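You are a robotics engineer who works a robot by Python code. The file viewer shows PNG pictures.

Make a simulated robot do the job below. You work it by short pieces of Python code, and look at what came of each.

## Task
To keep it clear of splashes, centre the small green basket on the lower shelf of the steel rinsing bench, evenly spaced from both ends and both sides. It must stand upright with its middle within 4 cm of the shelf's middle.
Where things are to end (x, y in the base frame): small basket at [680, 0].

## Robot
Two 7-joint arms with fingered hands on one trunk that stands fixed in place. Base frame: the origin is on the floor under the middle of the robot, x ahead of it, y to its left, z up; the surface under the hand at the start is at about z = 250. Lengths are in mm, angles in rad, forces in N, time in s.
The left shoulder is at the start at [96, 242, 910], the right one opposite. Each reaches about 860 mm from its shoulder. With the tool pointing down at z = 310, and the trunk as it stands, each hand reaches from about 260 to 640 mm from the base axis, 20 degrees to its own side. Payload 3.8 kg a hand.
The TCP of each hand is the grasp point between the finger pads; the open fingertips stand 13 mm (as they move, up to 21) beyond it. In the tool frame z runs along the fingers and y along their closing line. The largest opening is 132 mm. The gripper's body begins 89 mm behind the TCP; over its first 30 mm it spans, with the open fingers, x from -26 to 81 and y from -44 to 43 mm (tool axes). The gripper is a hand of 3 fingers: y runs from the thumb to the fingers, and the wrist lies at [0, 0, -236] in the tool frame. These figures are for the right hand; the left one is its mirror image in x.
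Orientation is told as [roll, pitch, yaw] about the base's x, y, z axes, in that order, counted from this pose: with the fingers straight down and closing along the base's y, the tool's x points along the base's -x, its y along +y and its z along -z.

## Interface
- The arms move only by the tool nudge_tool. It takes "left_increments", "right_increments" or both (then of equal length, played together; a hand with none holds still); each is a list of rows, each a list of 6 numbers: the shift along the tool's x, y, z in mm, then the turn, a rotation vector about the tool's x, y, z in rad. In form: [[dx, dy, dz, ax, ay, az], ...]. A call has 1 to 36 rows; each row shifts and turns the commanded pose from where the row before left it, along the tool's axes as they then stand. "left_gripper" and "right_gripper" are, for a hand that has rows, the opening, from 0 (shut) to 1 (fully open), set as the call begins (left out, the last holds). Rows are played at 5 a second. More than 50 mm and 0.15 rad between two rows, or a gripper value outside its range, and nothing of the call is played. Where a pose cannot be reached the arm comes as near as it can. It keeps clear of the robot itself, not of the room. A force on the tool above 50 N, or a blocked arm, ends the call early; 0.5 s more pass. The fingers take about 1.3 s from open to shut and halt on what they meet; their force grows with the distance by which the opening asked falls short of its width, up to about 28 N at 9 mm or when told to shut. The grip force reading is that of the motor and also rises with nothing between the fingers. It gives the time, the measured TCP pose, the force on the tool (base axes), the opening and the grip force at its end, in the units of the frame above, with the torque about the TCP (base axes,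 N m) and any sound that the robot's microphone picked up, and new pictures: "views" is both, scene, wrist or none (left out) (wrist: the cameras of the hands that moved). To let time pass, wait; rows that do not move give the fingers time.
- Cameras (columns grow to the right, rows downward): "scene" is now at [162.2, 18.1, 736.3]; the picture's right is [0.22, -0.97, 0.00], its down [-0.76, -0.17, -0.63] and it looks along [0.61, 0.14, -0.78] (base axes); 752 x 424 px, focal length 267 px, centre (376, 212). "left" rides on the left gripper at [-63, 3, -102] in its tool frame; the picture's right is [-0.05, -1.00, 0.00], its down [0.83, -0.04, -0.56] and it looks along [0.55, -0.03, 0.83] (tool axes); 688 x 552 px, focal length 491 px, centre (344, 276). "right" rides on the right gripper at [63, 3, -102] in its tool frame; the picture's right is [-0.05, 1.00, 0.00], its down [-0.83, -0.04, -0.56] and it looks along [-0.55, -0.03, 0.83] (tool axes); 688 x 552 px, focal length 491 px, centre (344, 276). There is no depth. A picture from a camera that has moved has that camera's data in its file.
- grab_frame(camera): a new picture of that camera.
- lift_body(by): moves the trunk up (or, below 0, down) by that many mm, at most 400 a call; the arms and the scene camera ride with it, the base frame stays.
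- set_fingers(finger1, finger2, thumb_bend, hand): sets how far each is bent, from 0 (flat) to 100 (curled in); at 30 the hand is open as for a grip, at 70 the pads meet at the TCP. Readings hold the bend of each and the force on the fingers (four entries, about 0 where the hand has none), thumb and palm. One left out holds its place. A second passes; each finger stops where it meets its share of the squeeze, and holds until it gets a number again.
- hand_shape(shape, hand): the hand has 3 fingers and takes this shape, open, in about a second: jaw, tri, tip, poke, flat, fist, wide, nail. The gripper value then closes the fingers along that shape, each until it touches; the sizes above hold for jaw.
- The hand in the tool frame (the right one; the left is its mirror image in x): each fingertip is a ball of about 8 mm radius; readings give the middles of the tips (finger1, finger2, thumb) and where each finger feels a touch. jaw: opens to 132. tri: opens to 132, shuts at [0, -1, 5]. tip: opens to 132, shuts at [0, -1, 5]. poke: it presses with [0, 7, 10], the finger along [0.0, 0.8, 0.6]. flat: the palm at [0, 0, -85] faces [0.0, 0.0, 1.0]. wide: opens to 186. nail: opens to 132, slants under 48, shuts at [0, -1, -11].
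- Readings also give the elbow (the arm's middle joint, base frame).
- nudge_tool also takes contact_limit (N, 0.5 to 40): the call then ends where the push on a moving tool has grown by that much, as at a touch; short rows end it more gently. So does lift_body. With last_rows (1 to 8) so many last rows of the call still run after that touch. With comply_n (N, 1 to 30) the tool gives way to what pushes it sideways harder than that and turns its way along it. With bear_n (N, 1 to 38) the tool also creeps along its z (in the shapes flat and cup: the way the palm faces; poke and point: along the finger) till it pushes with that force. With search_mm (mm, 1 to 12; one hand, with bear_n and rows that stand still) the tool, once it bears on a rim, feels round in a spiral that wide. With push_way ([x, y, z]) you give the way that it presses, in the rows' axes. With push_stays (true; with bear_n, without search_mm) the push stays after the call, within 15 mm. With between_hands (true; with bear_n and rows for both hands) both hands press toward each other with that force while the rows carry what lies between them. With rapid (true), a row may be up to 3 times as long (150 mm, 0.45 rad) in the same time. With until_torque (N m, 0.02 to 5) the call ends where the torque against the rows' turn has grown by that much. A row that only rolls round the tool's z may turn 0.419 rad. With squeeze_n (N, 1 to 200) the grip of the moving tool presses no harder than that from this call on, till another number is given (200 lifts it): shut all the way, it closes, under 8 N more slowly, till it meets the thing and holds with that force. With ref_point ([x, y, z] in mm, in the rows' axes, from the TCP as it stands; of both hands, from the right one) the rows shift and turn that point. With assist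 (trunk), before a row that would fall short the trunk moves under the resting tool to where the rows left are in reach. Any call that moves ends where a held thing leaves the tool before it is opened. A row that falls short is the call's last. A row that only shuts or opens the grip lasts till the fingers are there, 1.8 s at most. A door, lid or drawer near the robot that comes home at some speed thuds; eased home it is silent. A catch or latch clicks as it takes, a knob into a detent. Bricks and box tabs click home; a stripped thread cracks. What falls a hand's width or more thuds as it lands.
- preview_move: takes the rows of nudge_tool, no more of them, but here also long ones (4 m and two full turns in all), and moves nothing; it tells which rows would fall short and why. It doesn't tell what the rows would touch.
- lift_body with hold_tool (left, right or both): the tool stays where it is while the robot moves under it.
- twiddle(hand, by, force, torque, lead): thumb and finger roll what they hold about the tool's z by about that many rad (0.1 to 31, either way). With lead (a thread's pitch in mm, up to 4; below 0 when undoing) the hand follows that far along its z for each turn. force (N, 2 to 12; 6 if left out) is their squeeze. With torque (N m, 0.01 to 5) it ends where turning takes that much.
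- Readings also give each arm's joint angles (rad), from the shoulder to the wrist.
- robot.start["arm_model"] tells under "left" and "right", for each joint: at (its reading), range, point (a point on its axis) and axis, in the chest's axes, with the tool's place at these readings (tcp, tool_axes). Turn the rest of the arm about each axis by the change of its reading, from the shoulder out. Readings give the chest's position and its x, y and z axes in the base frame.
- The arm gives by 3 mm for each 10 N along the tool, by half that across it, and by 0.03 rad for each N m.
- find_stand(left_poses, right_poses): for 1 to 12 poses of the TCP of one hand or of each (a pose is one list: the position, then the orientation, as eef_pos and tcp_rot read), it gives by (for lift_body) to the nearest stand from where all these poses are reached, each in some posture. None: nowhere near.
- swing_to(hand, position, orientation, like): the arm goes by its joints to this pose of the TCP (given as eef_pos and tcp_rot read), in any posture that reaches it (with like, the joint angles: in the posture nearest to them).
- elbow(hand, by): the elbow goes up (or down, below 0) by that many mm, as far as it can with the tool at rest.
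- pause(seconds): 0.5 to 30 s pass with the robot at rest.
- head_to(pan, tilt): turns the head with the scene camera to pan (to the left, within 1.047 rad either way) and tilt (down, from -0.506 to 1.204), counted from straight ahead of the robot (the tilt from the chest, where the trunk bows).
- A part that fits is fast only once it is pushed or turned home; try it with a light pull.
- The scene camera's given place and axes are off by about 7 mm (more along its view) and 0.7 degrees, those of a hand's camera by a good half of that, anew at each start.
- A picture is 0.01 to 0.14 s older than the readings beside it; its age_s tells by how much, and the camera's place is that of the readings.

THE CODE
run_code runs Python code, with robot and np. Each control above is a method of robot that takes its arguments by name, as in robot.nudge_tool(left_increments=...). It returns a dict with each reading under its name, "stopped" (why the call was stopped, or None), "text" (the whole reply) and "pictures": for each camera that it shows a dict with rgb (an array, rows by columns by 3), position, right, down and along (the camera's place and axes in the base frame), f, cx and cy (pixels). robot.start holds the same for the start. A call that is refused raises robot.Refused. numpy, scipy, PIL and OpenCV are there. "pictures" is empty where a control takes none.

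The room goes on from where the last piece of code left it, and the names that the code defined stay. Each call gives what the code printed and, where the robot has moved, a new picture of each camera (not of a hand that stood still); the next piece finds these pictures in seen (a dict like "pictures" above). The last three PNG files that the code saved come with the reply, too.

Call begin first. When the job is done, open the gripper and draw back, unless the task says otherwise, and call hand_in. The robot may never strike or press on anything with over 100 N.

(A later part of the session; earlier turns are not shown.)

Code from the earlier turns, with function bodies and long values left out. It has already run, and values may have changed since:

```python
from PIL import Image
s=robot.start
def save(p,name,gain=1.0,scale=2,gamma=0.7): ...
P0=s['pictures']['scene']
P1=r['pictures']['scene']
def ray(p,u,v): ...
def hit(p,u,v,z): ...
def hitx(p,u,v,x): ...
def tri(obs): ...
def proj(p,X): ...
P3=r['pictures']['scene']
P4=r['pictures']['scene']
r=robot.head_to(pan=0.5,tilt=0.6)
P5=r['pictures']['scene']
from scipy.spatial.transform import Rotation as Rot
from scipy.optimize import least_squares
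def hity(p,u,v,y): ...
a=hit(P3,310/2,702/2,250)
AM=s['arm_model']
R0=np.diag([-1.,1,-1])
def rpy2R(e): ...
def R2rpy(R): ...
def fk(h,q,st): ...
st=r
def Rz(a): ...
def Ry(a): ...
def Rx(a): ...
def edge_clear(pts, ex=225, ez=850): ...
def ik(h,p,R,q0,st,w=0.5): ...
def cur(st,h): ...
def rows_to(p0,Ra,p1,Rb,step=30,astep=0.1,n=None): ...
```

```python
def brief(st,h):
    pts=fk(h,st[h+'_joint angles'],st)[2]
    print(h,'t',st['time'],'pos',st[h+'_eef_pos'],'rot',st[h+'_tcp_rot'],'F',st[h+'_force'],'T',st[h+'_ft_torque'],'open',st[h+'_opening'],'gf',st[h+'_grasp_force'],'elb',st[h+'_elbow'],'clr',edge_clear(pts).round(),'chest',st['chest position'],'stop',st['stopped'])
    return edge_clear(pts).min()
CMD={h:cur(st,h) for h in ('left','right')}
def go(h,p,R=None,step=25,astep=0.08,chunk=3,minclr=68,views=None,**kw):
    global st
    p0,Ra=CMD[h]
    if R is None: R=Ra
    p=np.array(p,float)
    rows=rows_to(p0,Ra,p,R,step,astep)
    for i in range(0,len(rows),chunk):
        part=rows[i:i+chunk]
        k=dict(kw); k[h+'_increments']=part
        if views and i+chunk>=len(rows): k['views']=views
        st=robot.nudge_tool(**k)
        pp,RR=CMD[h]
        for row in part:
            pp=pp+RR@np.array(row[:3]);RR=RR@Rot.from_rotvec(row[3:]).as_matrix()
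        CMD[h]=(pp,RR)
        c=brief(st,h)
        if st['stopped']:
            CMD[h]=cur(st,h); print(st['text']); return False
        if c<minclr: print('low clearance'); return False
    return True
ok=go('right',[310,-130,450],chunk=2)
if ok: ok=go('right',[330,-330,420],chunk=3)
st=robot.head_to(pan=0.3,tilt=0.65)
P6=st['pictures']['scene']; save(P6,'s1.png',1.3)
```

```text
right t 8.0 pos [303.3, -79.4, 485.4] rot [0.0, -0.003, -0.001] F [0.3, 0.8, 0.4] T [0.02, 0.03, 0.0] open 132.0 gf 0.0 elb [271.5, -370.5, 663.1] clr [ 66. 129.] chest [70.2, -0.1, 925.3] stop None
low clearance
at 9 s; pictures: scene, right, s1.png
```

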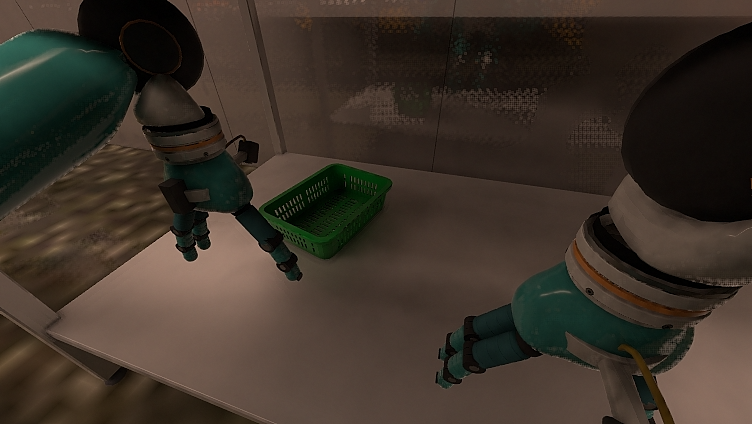

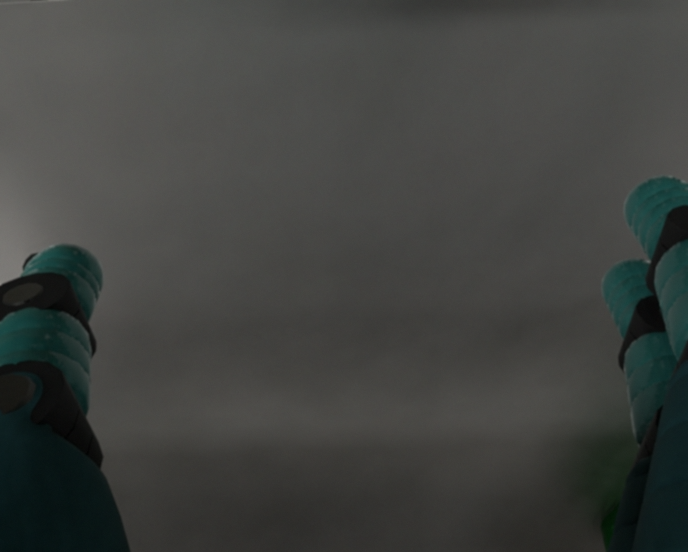

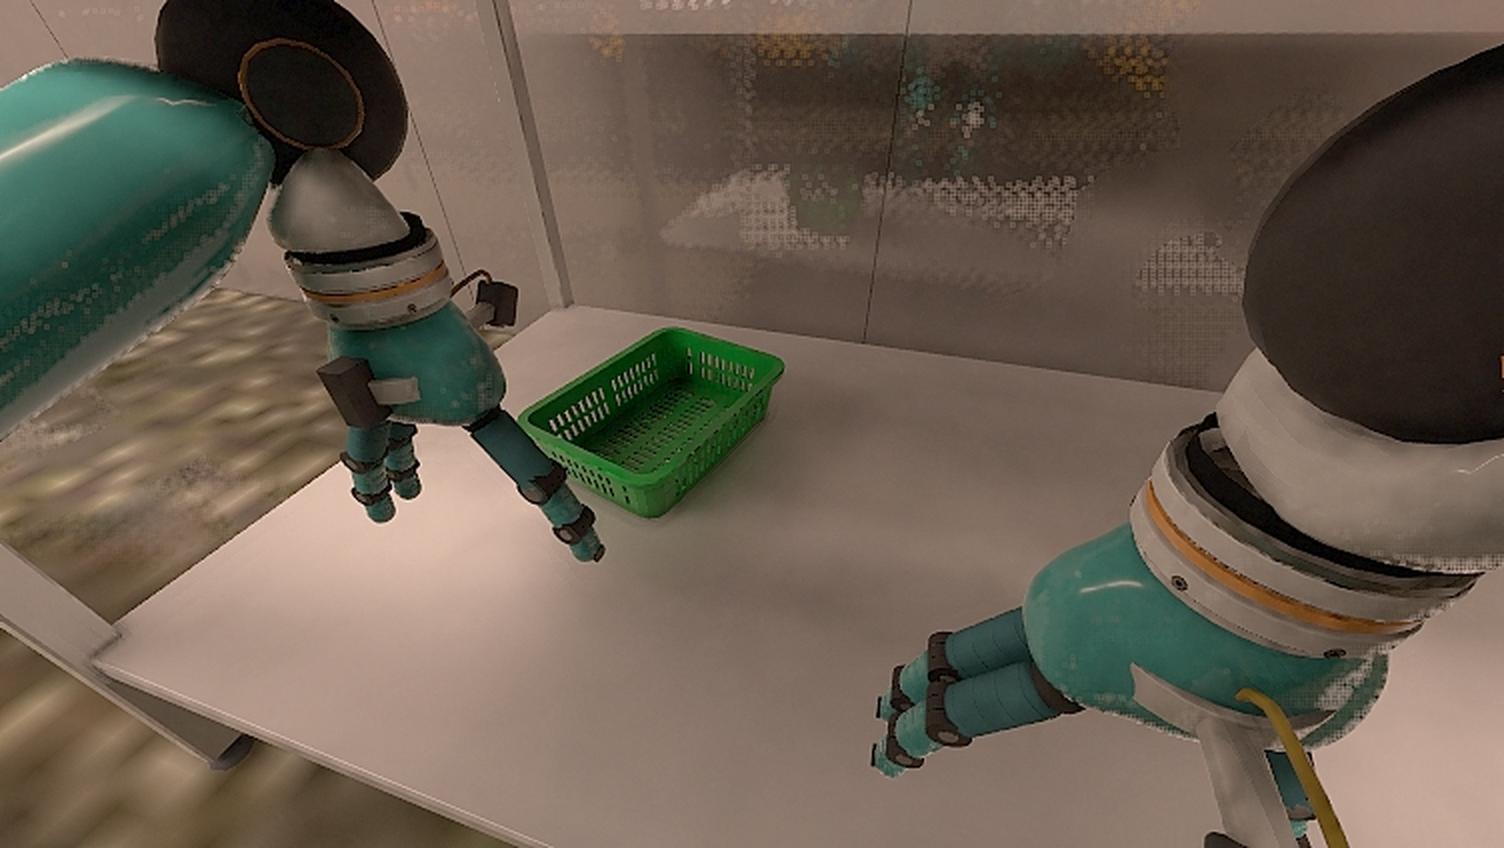

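```python
st=robot.elbow(hand='right',by=-25); brief(st,'right'); print(st['right_joint angles'])
ok=go('right',[330,-130,420],Ry(-0.25)@R0,chunk=1,minclr=66)
print(st['right_joint angles'])
```

```text
right t 9.9 pos [303.8, -77.4, 484.7] rot [0.0, 0.001, -0.001] F [-0.4, 0.1, 0.8] T [0.03, -0.01, 0.03] open 132.0 gf 0.1 elb [240.3, -357.2, 638.7] clr [ 84. 130.] chest [70.4, -0.1, 924.9] stop None
[0.967, 0.602, -0.913, 2.26, 0.604, -1.925, -0.171]
right t 10.5 pos [312.4, -90.4, 468.8] rot [-0.004, -0.065, 0.0] F [0.0, -0.1, -0.7] T [0.0, -0.01, 0.0] open 132.0 gf 0.0 elb [242.9, -377.4, 654.7] clr [ 80. 146.] chest [70.2, -0.0, 925.3] stop None
right t 11.1 pos [318.9, -104.8, 454.5] rot [0.0, -0.126, -0.002] F [0.2, 0.3, -0.9] T [0.0, -0.01, -0.02] open 132.0 gf 0.0 elb [233.0, -392.9, 654.9] clr [ 83. 163.] chest [70.3, -0.0, 925.3] stop None
right t 11.8 pos [325.0, -115.9, 437.3] rot [0.0, -0.182, -0.001] F [0.3, 0.1, 0.1] T [0.02, -0.02, -0.01] open 132.0 gf 0.0 elb [221.1, -409.7, 661.8] clr [ 86. 182.] chest [70.3, 0.1, 925.3] stop None
right t 12.4 pos [330.3, -131.4, 421.5] rot [-0.001, -0.247, -0.001] F [-0.1, 0.3, 0.5] T [-0.01, -0.04, -0.01] open 132.0 gf 0.1 elb [208.0, -423.6, 664.7] clr [ 90. 186.] chest [70.3, -0.0, 925.3] stop None
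[0.866, 0.812, -1.063, 2.22, 0.272, -1.566, -0.171]
at 12 s; pictures: scene, right
```

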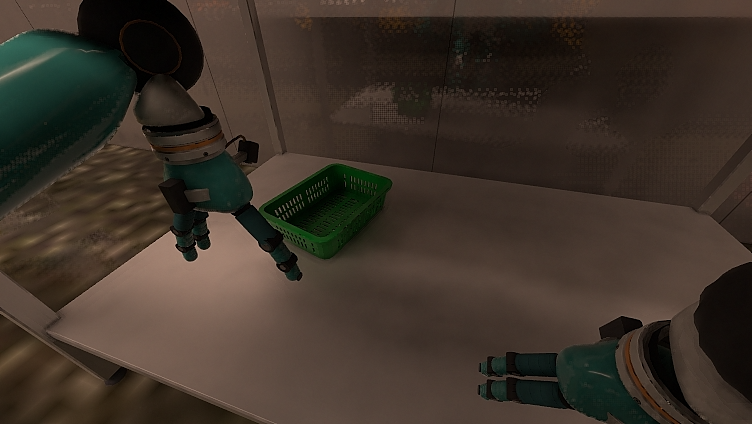

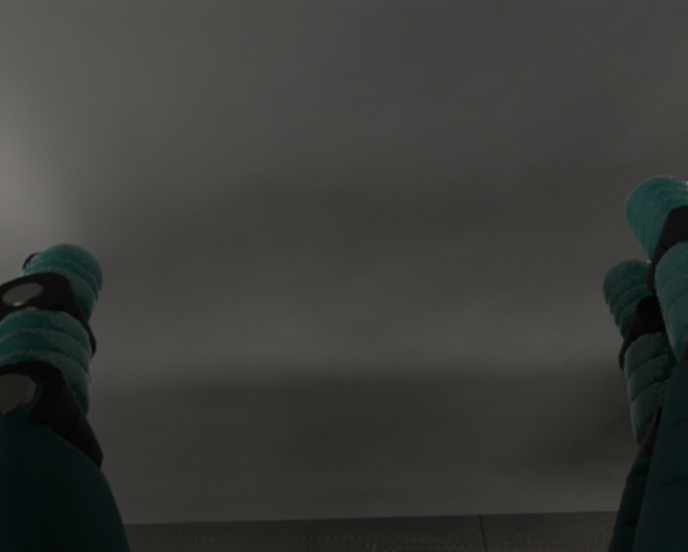

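```python
ok=go('right',[400,-230,420],Rz(0.9)@Ry(-0.55)@R0,chunk=2,minclr=72,views='wrist')
print(st['right_joint angles'])
Q1=st['pictures']['right']; save(Q1,'s1.png',1.3)
```

```text
right t 13.2 pos [343.0, -146.9, 421.0] rot [0.023, -0.298, 0.148] F [0.1, -0.3, -1.0] T [0.0, -0.03, 0.0] open 132.0 gf 0.0 elb [211.7, -451.1, 689.0] clr [ 85. 163.] chest [70.2, -0.2, 925.3] stop None
right t 13.9 pos [354.1, -163.3, 422.5] rot [0.032, -0.353, 0.288] F [0.8, -0.5, 0.2] T [0.0, -0.02, -0.02] open 132.0 gf 0.2 elb [207.8, -476.2, 714.9] clr [ 80. 137.] chest [70.2, -0.1, 925.3] stop None
right t 14.8 pos [364.5, -180.0, 422.3] rot [0.034, -0.397, 0.439] F [1.4, -0.6, -0.5] T [0.0, -0.04, 0.01] open 132.0 gf 0.0 elb [212.0, -498.7, 744.5] clr [ 71. 109.] chest [70.3, -0.1, 925.3] stop None
low clearance
[0.866, 1.147, -1.107, 2.232, 0.284, -1.049, -0.524]
Traceback (most recent call last):
  File "code8", line 4, in <module>
    Q1=st['pictures']['right']; save(Q1,'s1.png',1.3)
       ~~~~~~~~~~~~~~^^^^^^^^^
KeyError: 'right'
at 15 s; pictures: scene, right
```

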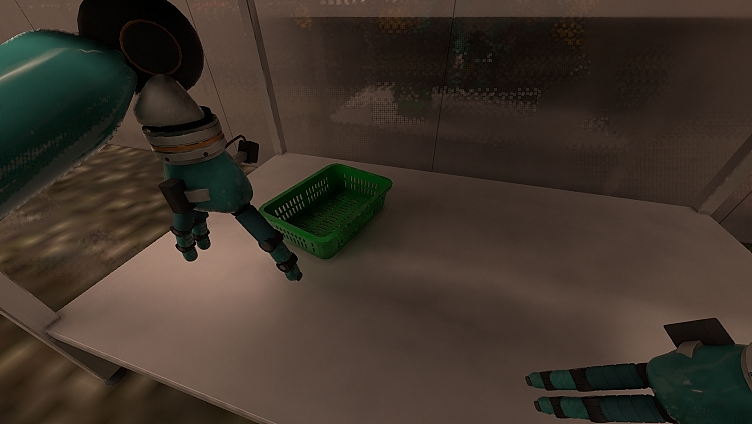

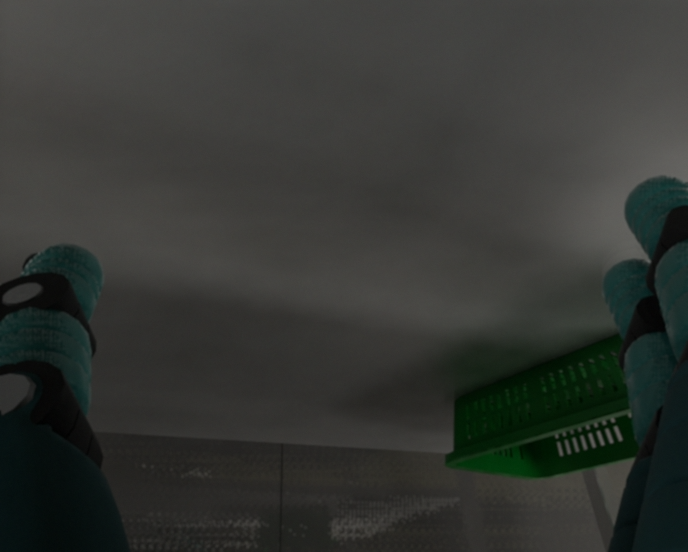

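```python
def go(h,p,R=None,step=25,astep=0.08,chunk=2,minclr=70,fixclr=88,quiet=False,**kw):
    global st
    p0,Ra=CMD[h]
    if R is None: R=Ra
    p=np.array(p,float)
    rows=rows_to(p0,Ra,p,R,step,astep)
    for i in range(0,len(rows),chunk):
        c=edge_clear(fk(h,st[h+'_joint angles'],st)[2]).min()
        if c<fixclr:
            st=robot.elbow(hand=h,by=-30); print('elbow down:',end=' '); c=brief(st,h)
            if c<minclr: print('low clearance'); return False
        part=rows[i:i+chunk]
        k=dict(kw); k[h+'_increments']=part
        st=robot.nudge_tool(**k)
        pp,RR=CMD[h]
        for row in part:
            pp=pp+RR@np.array(row[:3]);RR=RR@Rot.from_rotvec(row[3:]).as_matrix()
        CMD[h]=(pp,RR)
        c=brief(st,h)
        if st['stopped']:
            CMD[h]=cur(st,h); print(st['text']); return False
    return True
st=robot.elbow(hand='right',by=-90); brief(st,'right')
ok=go('right',[400,-230,420],Rz(0.85)@Ry(-0.55)@R0)
print(st['right_joint angles'])
g=robot.grab_frame(camera='right'); print(g.keys())
Q1=g['pictures']['right']; save(Q1,'s1.png',1.3)
```

```text
right t 16.2 pos [364.0, -180.1, 422.0] rot [0.037, -0.395, 0.437] F [0.1, 0.2, 0.0] T [0.06, 0.01, -0.03] open 132.0 gf 0.1 elb [86.5, -446.7, 659.2] clr [140. 203.] chest [70.1, -0.1, 925.8] stop None
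right t 17.0 pos [376.7, -196.9, 421.0] rot [0.033, -0.454, 0.569] F [-0.2, -0.3, -0.1] T [0.0, 0.01, -0.02] open 132.0 gf 0.3 elb [90.9, -475.5, 680.8] clr [138. 193.] chest [70.1, -0.1, 925.8] stop None
right t 17.7 pos [388.6, -213.3, 421.9] rot [0.019, -0.498, 0.709] F [-0.8, 0.9, -1.2] T [-0.01, -0.01, -0.01] open 132.0 gf 0.1 elb [105.1, -494.5, 710.2] clr [133. 176.] chest [70.3, -0.1, 925.2] stop None
right t 18.5 pos [401.5, -231.8, 421.0] rot [0.0, -0.546, 0.852] F [-0.3, 0.1, 0.4] T [0.0, -0.01, -0.02] open 132.0 gf 0.0 elb [120.0, -515.0, 736.0] clr [124. 150.] chest [70.3, -0.1, 925.2] stop None
[0.454, 1.117, -0.52, 2.044, 0.75, -0.7, -1.592]
dict_keys(['stopped', 'text', 'taken', 'pictures'])
at 19 s; pictures: scene, right, s1.png
```

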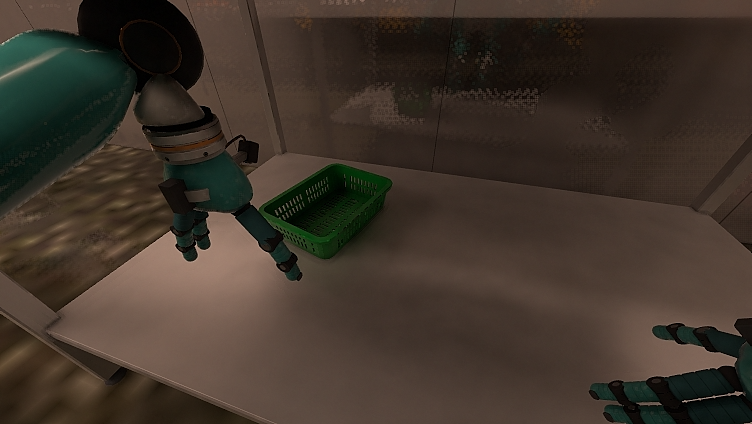

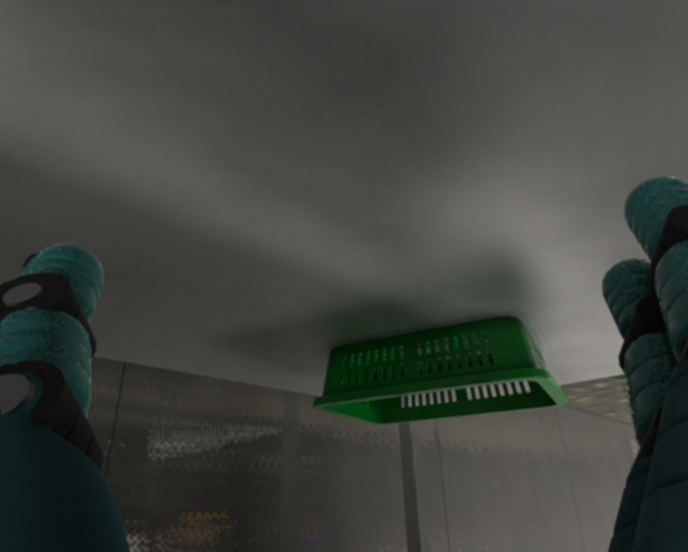

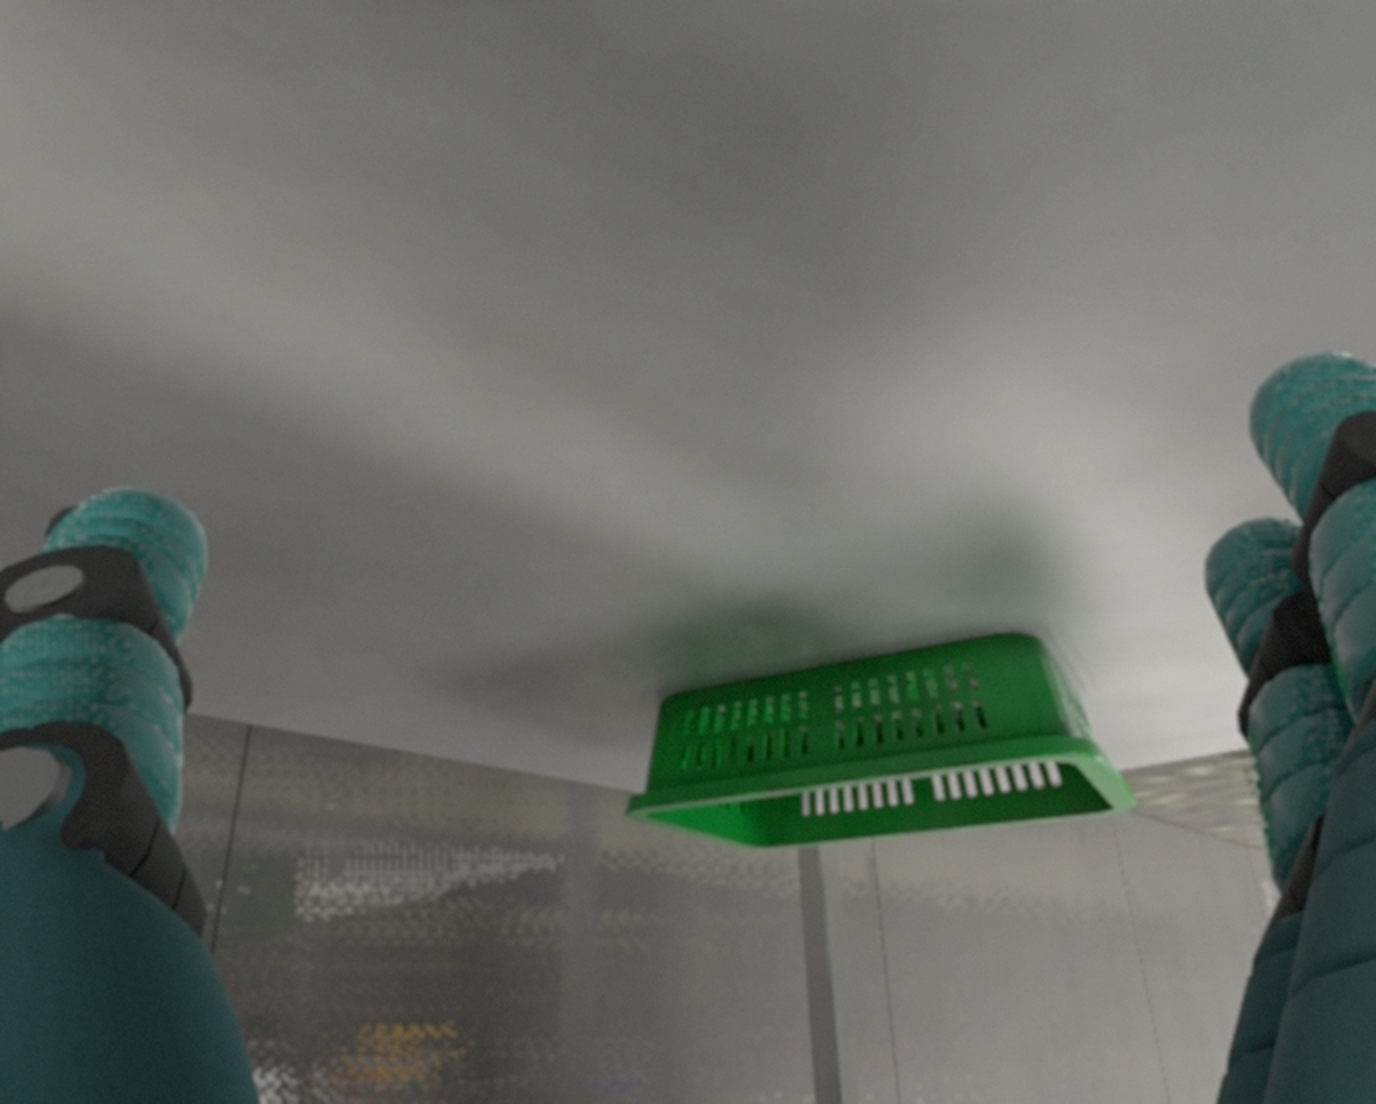

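```python
def RG(yaw,t): return Rz(yaw)@Ry(-t)@Rz(-np.pi/2)@R0
ok=go('left',[460,400,440],RG(-0.25,0.45),step=25,astep=0.12,chunk=3)
print(st['left_joint angles'])
g=robot.grab_frame(camera='left'); L1=g['pictures']['left']; save(L1,'s1.png',1.3)
g=robot.grab_frame(camera='scene'); P7=g['pictures']['scene']; save(P7,'s2.png',1.3)
```

```text
left t 19.6 pos [372.7, 289.7, 489.2] rot [0.07, -0.06, -0.342] F [-0.3, -0.9, 0.6] T [0.02, 0.01, 0.01] open 132.0 gf 0.1 elb [121.9, 465.3, 677.0] clr [129. 127.] chest [70.2, -0.1, 925.8] stop None
left t 20.6 pos [394.4, 314.9, 477.7] rot [0.163, -0.104, -0.685] F [-0.3, 0.1, -0.2] T [-0.04, -0.01, -0.02] open 132.0 gf 0.2 elb [121.9, 493.8, 707.2] clr [128. 142.] chest [70.3, -0.1, 925.2] stop None
left t 21.7 pos [414.0, 340.6, 467.6] rot [0.259, -0.104, -1.025] F [-0.2, -0.4, -0.4] T [-0.02, 0.0, -0.05] open 132.0 gf 0.1 elb [116.2, 511.5, 737.9] clr [127. 132.] chest [70.2, -0.1, 925.2] stop None
left t 22.8 pos [433.4, 364.9, 453.7] rot [0.356, -0.079, -1.375] F [-1.0, 0.2, 0.6] T [-0.02, -0.01, 0.0] open 132.0 gf 0.1 elb [119.1, 531.9, 765.1] clr [123. 117.] chest [70.2, -0.1, 925.2] stop None
left t 24.0 pos [453.5, 391.3, 443.0] rot [0.433, -0.025, -1.712] F [0.5, -0.5, -0.4] T [0.0, -0.02, -0.03] open 132.0 gf 0.1 elb [129.7, 545.2, 800.4] clr [108.  94.] chest [69.6, -0.3, 924.5] stop None
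left t 24.7 pos [458.7, 397.7, 440.1] rot [0.454, 0.005, -1.824] F [-0.4, -0.4, 0.6] T [0.01, 0.0, -0.03] open 132.0 gf 0.0 elb [131.2, 547.7, 807.6] clr [100.  87.] chest [69.6, -0.4, 924.5] stop None
[0.421, 1.354, -0.41, 1.89, 0.801, -0.656, 0.518]
at 25 s; pictures: scene, left, s1.png, s2.png
```

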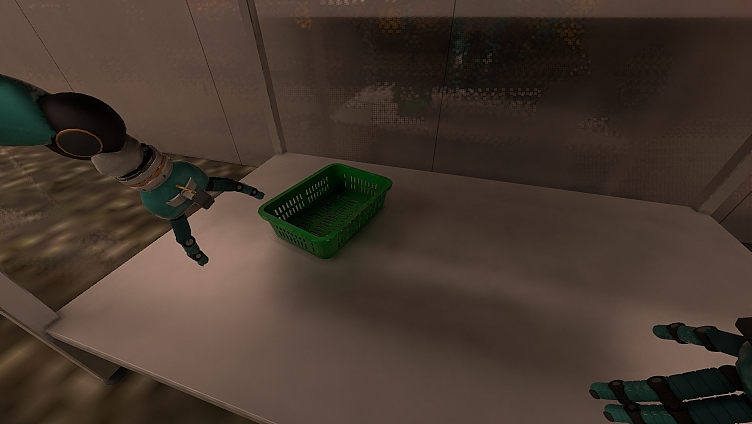

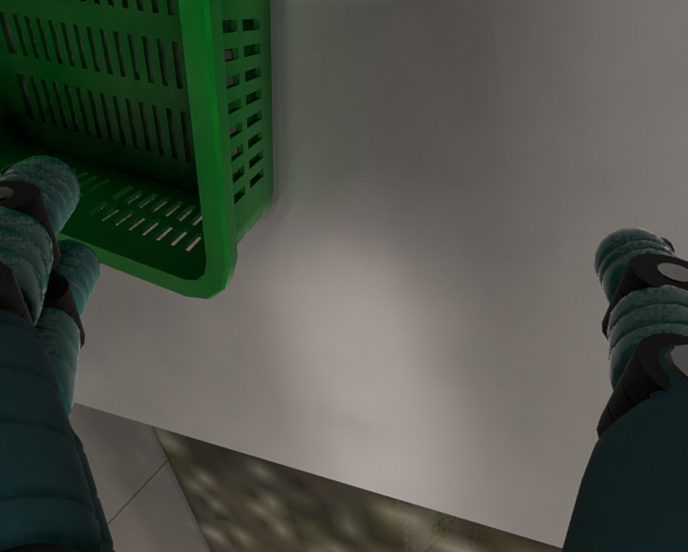

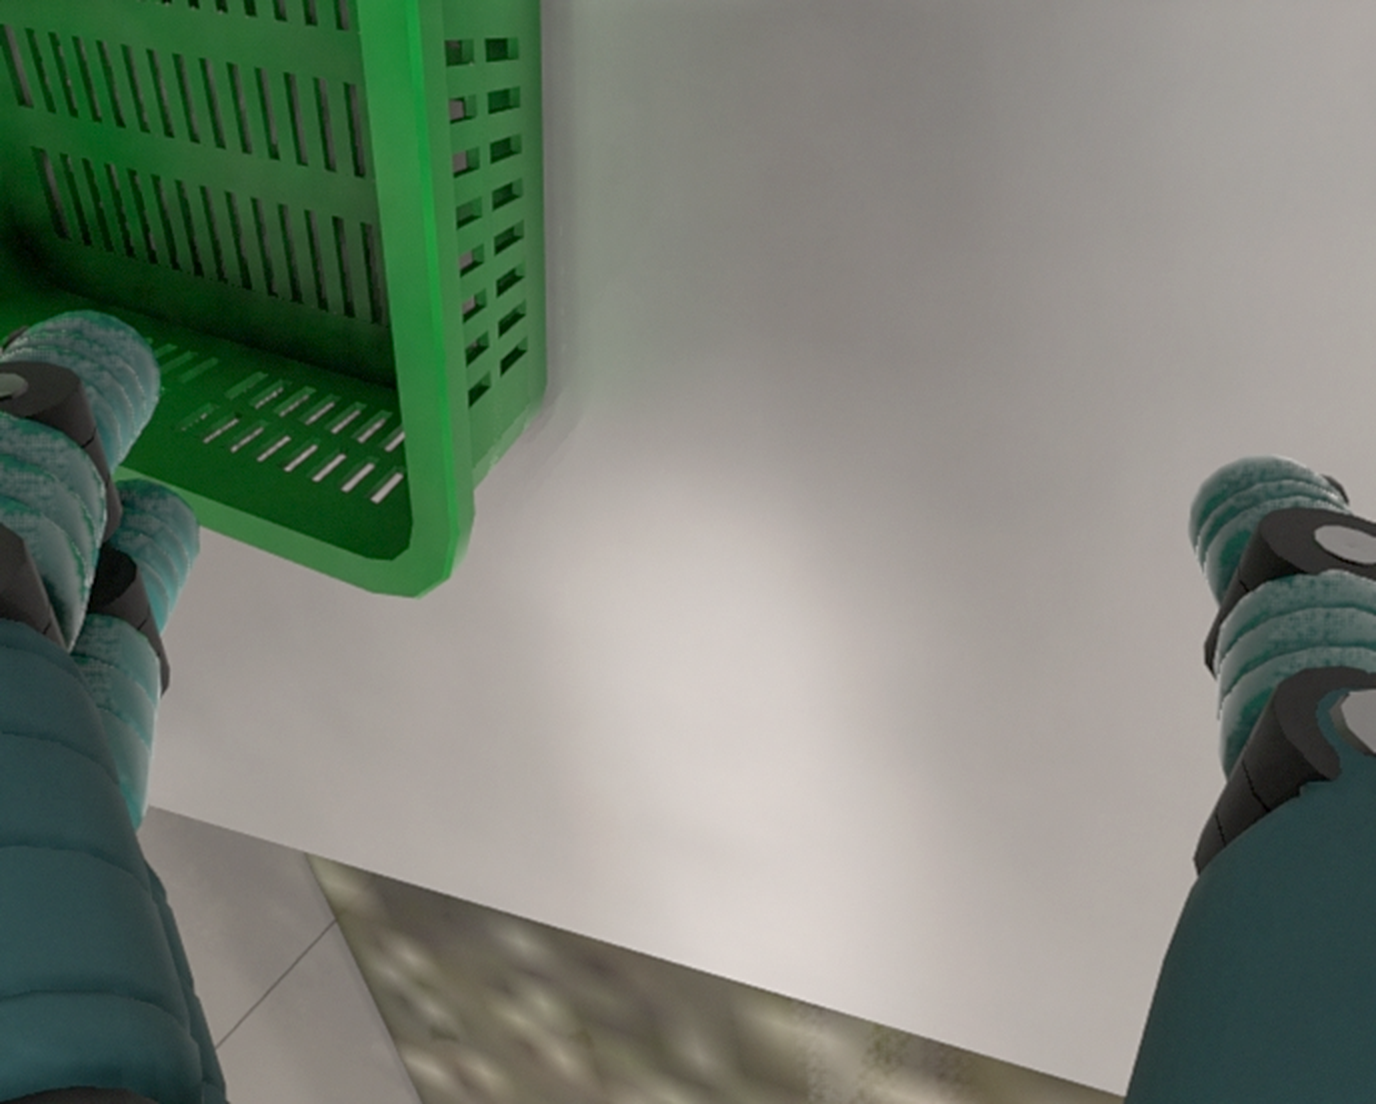

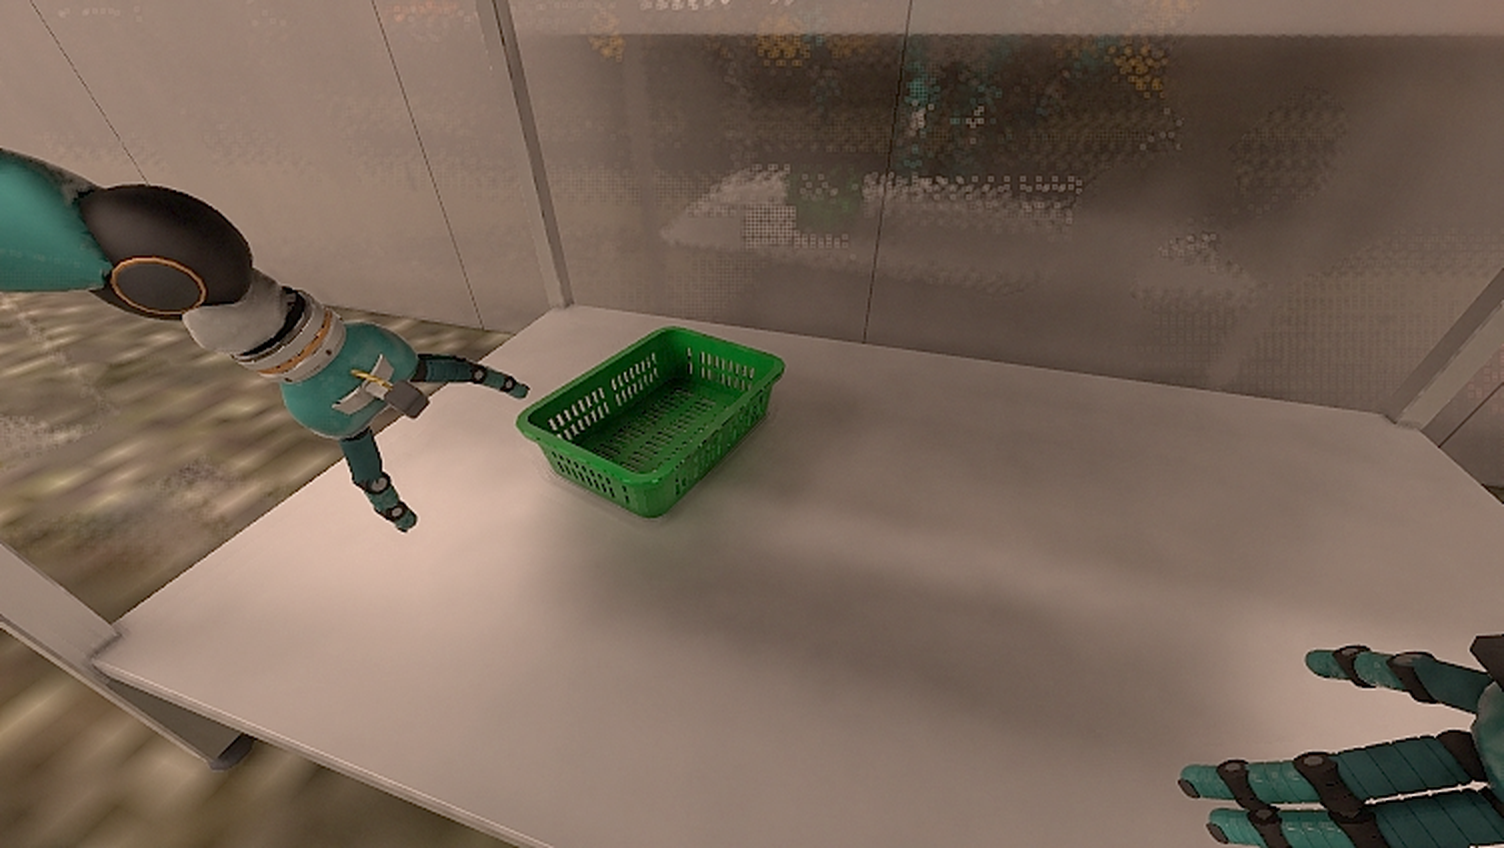

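```python
import cv2
st=robot.elbow(hand='left',by=-160); brief(st,'left'); print(st['left_joint angles'])
def gmask(p):
    a=p['rgb'].astype(float)
    a=cv2.GaussianBlur(a,(0,0),0.7)
    m=((a[...,1]>1.55*a[...,0])&(a[...,1]>1.55*a[...,2])&(a[...,1]>12)).astype(np.uint8)
    m=cv2.morphologyEx(m,cv2.MORPH_CLOSE,np.ones((3,3),np.uint8))
    cs,_=cv2.findContours(m,cv2.RETR_EXTERNAL,cv2.CHAIN_APPROX_NONE)
    return max(cs,key=cv2.contourArea)[:,0,:].astype(float)
def rr(L,W,r,z,n=6):
    P=[]
    for k,(sx,sy) in enumerate([(1,1),(-1,1),(-1,-1),(1,-1)]):
        for a in np.linspace(0,np.pi/2,n)+k*np.pi/2:
            P.append([sx*(L/2-r)+r*np.cos(a),sy*(W/2-r)+r*np.sin(a),z])
    return np.array(P)
def model(x):
    cx,cy,yaw,L,W,H,Lb,Wb,z0=x
    T=lambda P:P@Rz(yaw).T+[cx,cy,z0]
    rim=np.r_[T(rr(L,W,30,H)),T(rr(L,W,30,H-10))]
    body=np.r_[T(rr(Lb,Wb,22,0)),T(rr(L-24,W-24,22,H-2))]
    return rim,body
def projN(p,X):
    d=X-p['position'];z=d@p['along']
    return np.c_[p['cx']+p['f']*(d@p['right'])/z,p['cy']+p['f']*(d@p['down'])/z]
from scipy.spatial import ConvexHull
def sd(p,x,pts):
    ds=[]
    for B in model(x):
        e=ConvexHull(projN(p,B)).equations
        ds.append((pts@e[:,:2].T+e[:,2]).max(1))
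    return np.minimum(*ds)
def draw(p,x,name,sc=2):
    a=(np.clip((p['rgb']/255*1.3)**0.7,0,1)*255).astype(np.uint8)
    a=cv2.resize(a,None,fx=sc,fy=sc,interpolation=cv2.INTER_CUBIC)
    rim,body=model(x)
    for P in (rim[:24],body[:24]):
        cv2.polylines(a,[((projN(p,P)+0.5)*sc).astype(np.int32)],True,(255,0,0),1)
    Image.fromarray(a).save(name)
obs=[(P7,gmask(P7)),(Q1,gmask(Q1))]
c=gmask(L1); c=c[(c[:,0]>105)&(c[:,1]>3)]; obs.append((L1,c))
x0=np.array([737,335,-0.25,340,240,90,280,190,250.])
o=least_squares(lambda x:np.concatenate([sd(p,x,c)/np.sqrt(len(c)/300) for p,c in obs]),x0,loss='soft_l1',x_scale=[1,1,.005,1,1,1,1,1,1])
X=o.x;print(X,[np.abs(sd(p,X,c)).mean() for p,c in obs])
draw(P7,X,'s1.png');draw(Q1,X,'s2.png');draw(L1,X,'s3.png')
```

```text
left t 26.4 pos [459.1, 397.5, 439.9] rot [0.454, 0.003, -1.822] F [0.4, 0.5, 0.1] T [0.02, 0.01, 0.04] open 132.0 gf 0.0 elb [62.5, 431.9, 650.5] clr [153. 199.] chest [69.4, -0.3, 925.0] stop None
[0.353, 0.641, 0.244, 1.881, 0.709, -1.21, -0.178]
[741.156 337.108  -0.272 325.906 233.144  88.165 286.32  182.664 250.518] [np.float64(0.9716015241444784), np.float64(1.5107393825557602), np.float64(27.206320105974015)]
at 26 s; pictures: scene, s1.png, s2.png, s3.png
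```

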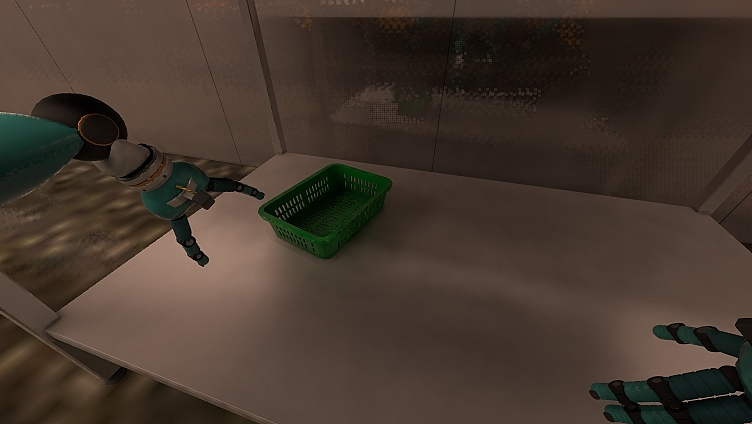

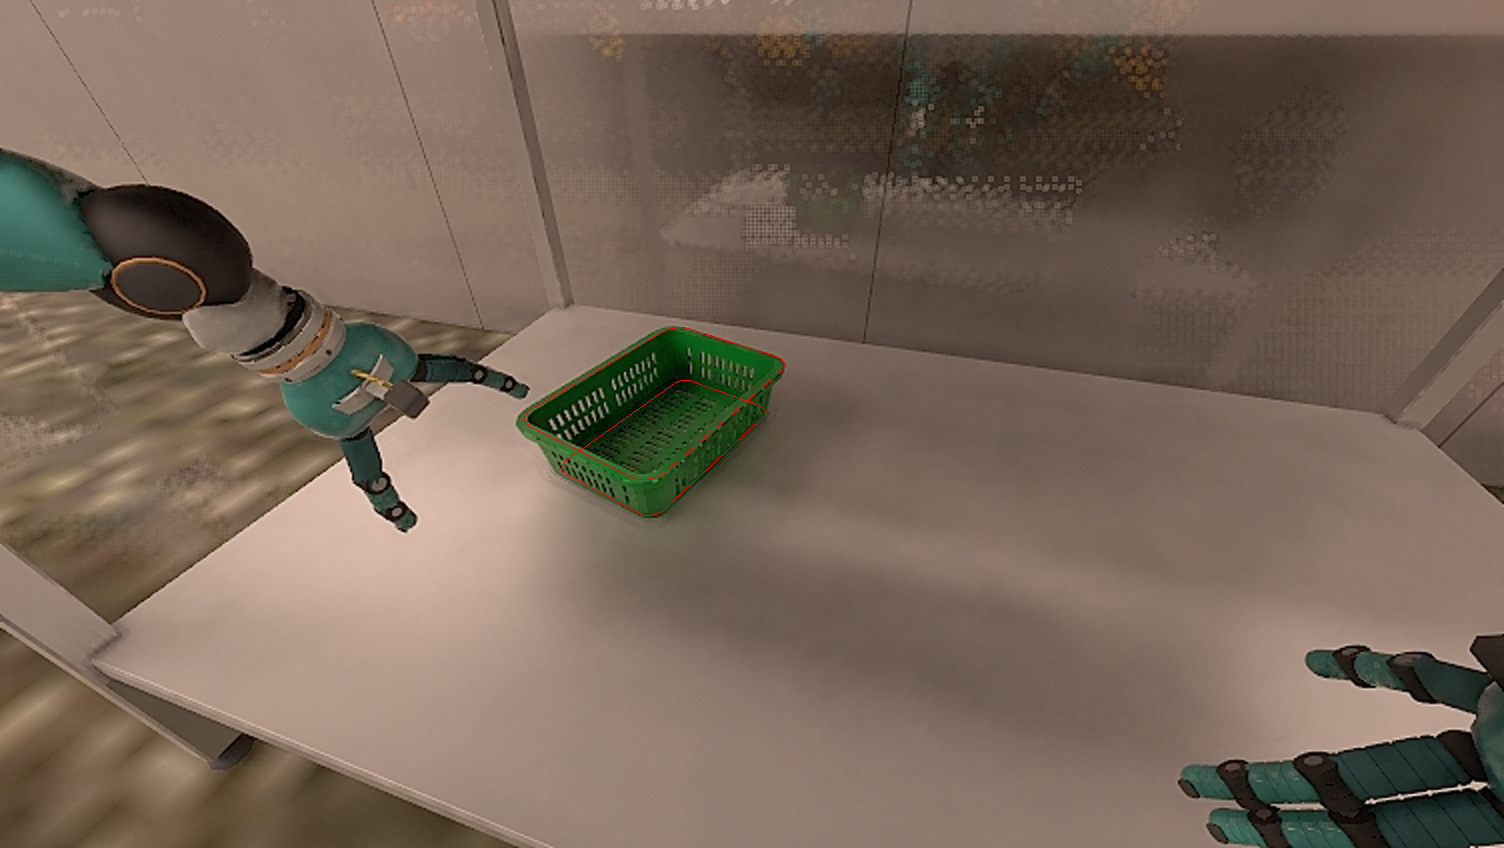

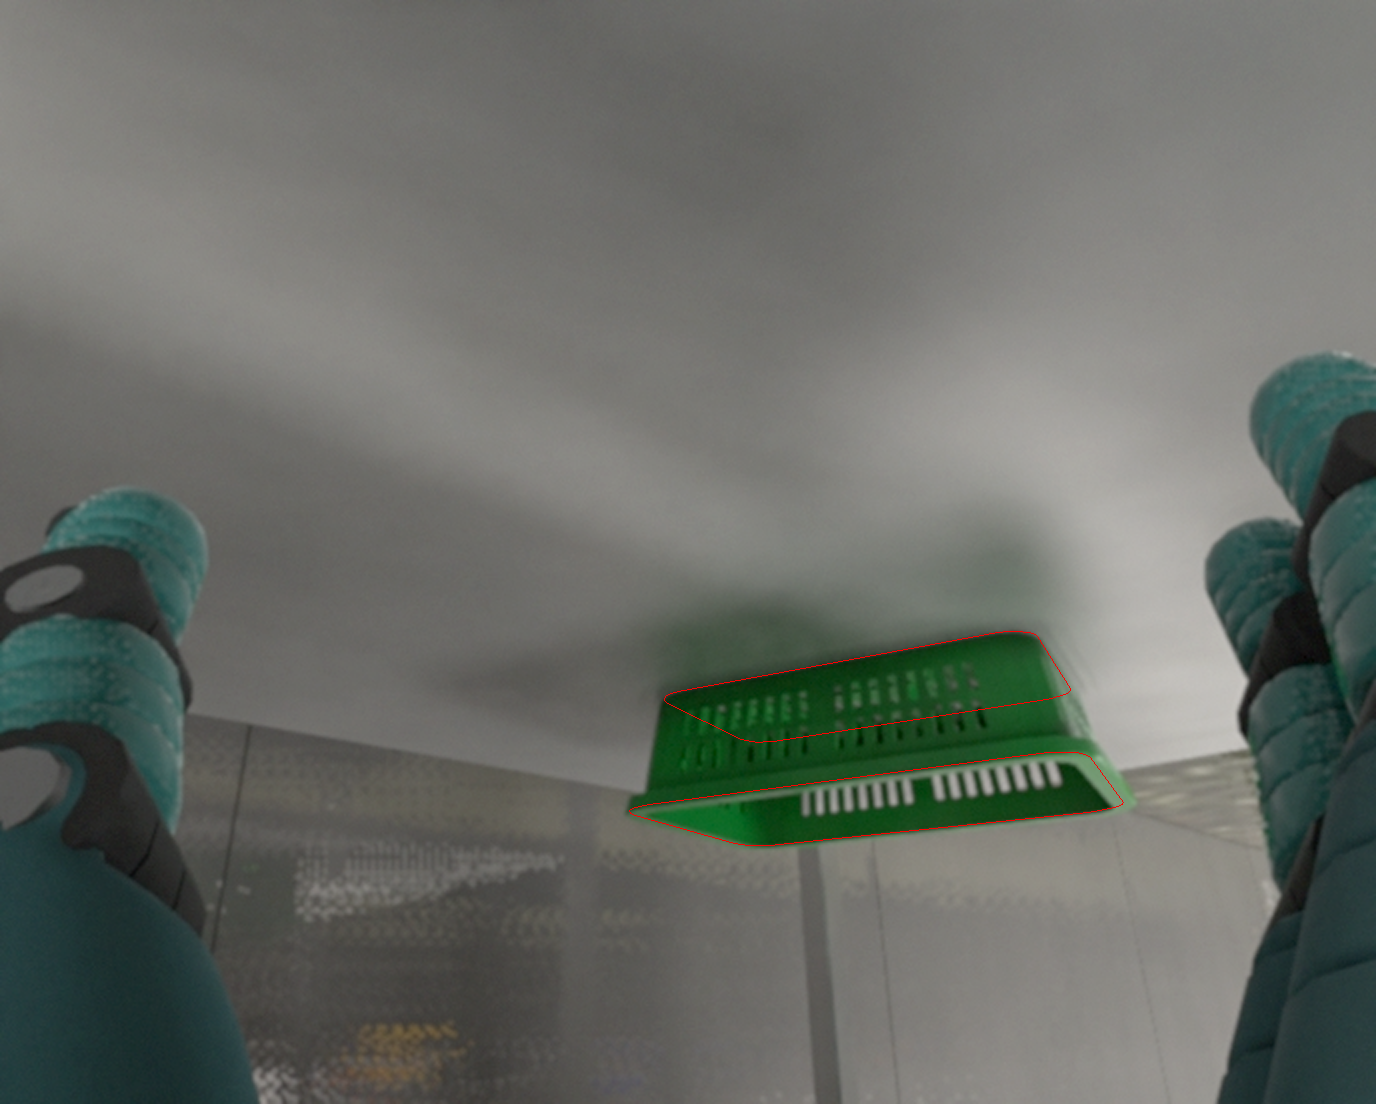

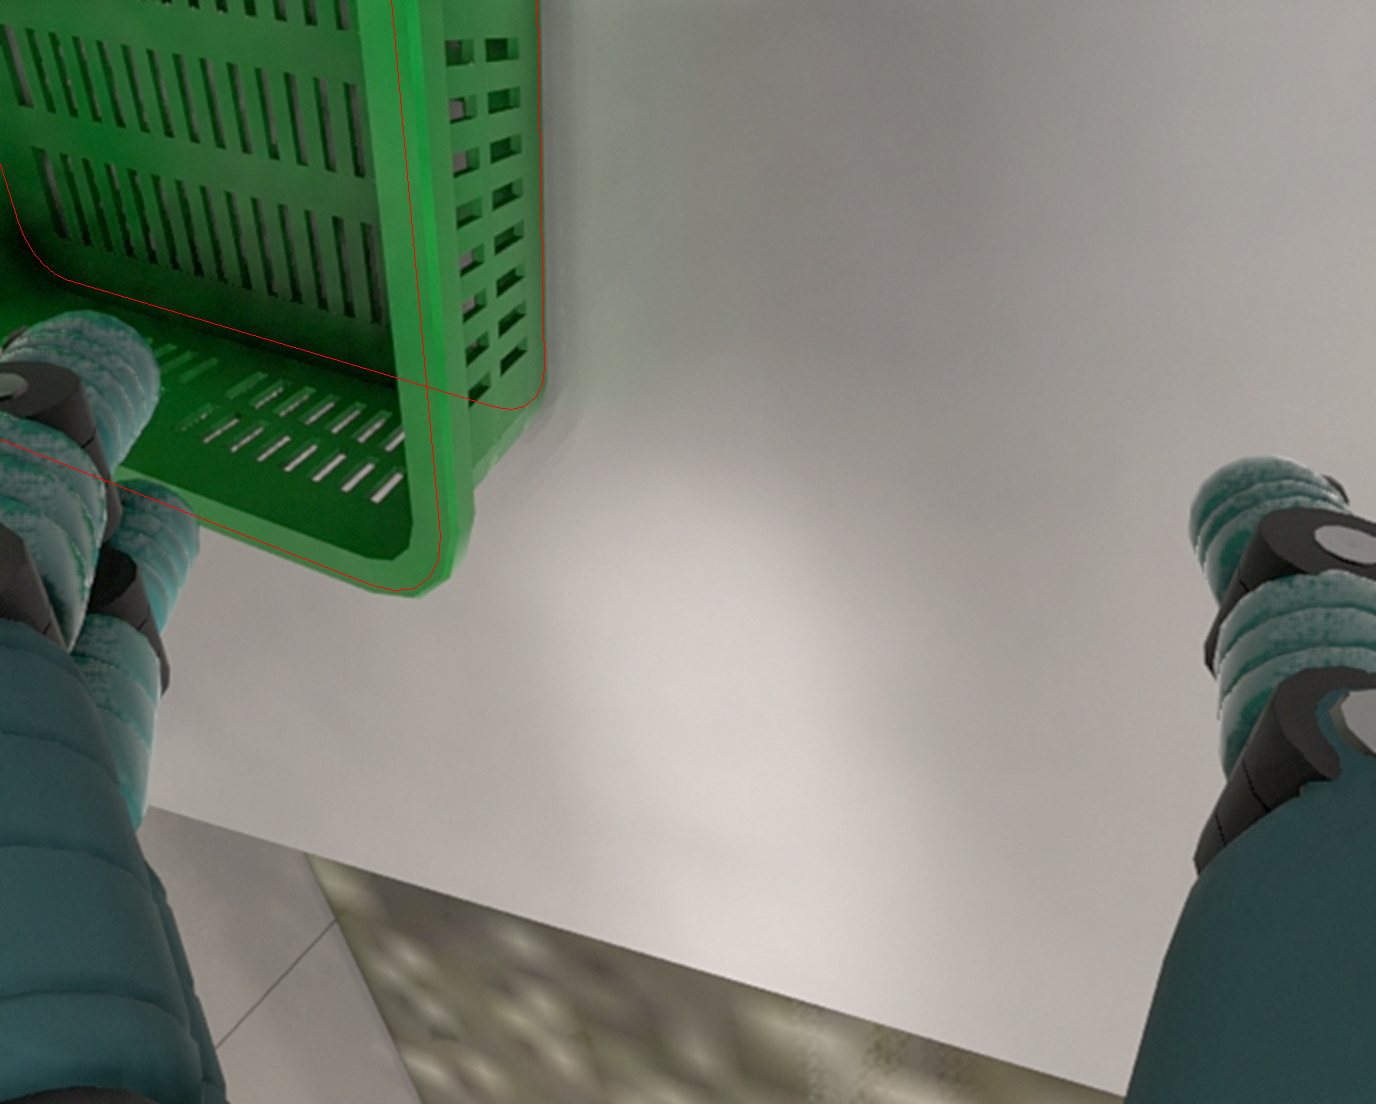

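```python
def tob(P,x=None):
    x=X if x is None else x
    return (np.array(P)-[x[0],x[1],0])@Rz(x[2])
print('inner',tob(hit(L1,359/2,10/2,339)),tob(hit(L1,411/2,530/2,339)))
print('outer',tob(hit(L1,408/2,10/2,339)),tob(hit(L1,450/2,520/2,339)))
print('base',tob(hit(L1,541/2,10/2,250)),tob(hit(L1,546/2,370/2,250)))
print('left rim outer',tob(hit(L1,370/2,592/2,339)),tob(hit(L1,205/2,526/2,339)))
print('slots mid', tob(hit(L1,500/2,48/2,280)),tob(hit(L1,512/2,358/2,280)))
st=robot.nudge_tool(left_increments=[[0]*6],left_gripper=0.05,views='both'); brief(st,'left'); print(st['left_fingertips'],st['left_bend'])
p=st['pictures']['scene']
a=(np.clip((p['rgb']/255*1.3)**0.7,0,1)*255).astype(np.uint8)
Image.fromarray(a[140:290,120:320]).resize((1200,900),Image.LANCZOS).save('s1.png')
```

```text
inner [-153.966  -52.132  339.   ] [-152.481   88.1    339.   ]
outer [-167.846  -53.547  339.   ] [-167.82   79.26  339.  ]
base [-144.232  -46.13   250.   ] [-144.009   70.365  250.   ]
left rim outer [-132.017  119.682  339.   ] [-57.994 119.109 339.   ]
slots mid [-150.094  -39.066  280.   ] [-150.34   53.41  280.  ]
left t 29.5 pos [459.1, 397.5, 439.8] rot [0.454, 0.005, -1.822] F [-0.1, 0.4, 0.3] T [-0.04, -0.03, 0.01] open 7.1 gf 0.1 elb [62.5, 431.9, 650.5] clr [153. 199.] chest [69.5, -0.3, 925.0] stop None
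[[-12.1, 10.4, 4.6], [12.5, 10.3, 5.0], [0.6, -11.8, 4.5]] [69.0, 69.0, 68.0]
at 30 s; pictures: scene, left, s1.png
```

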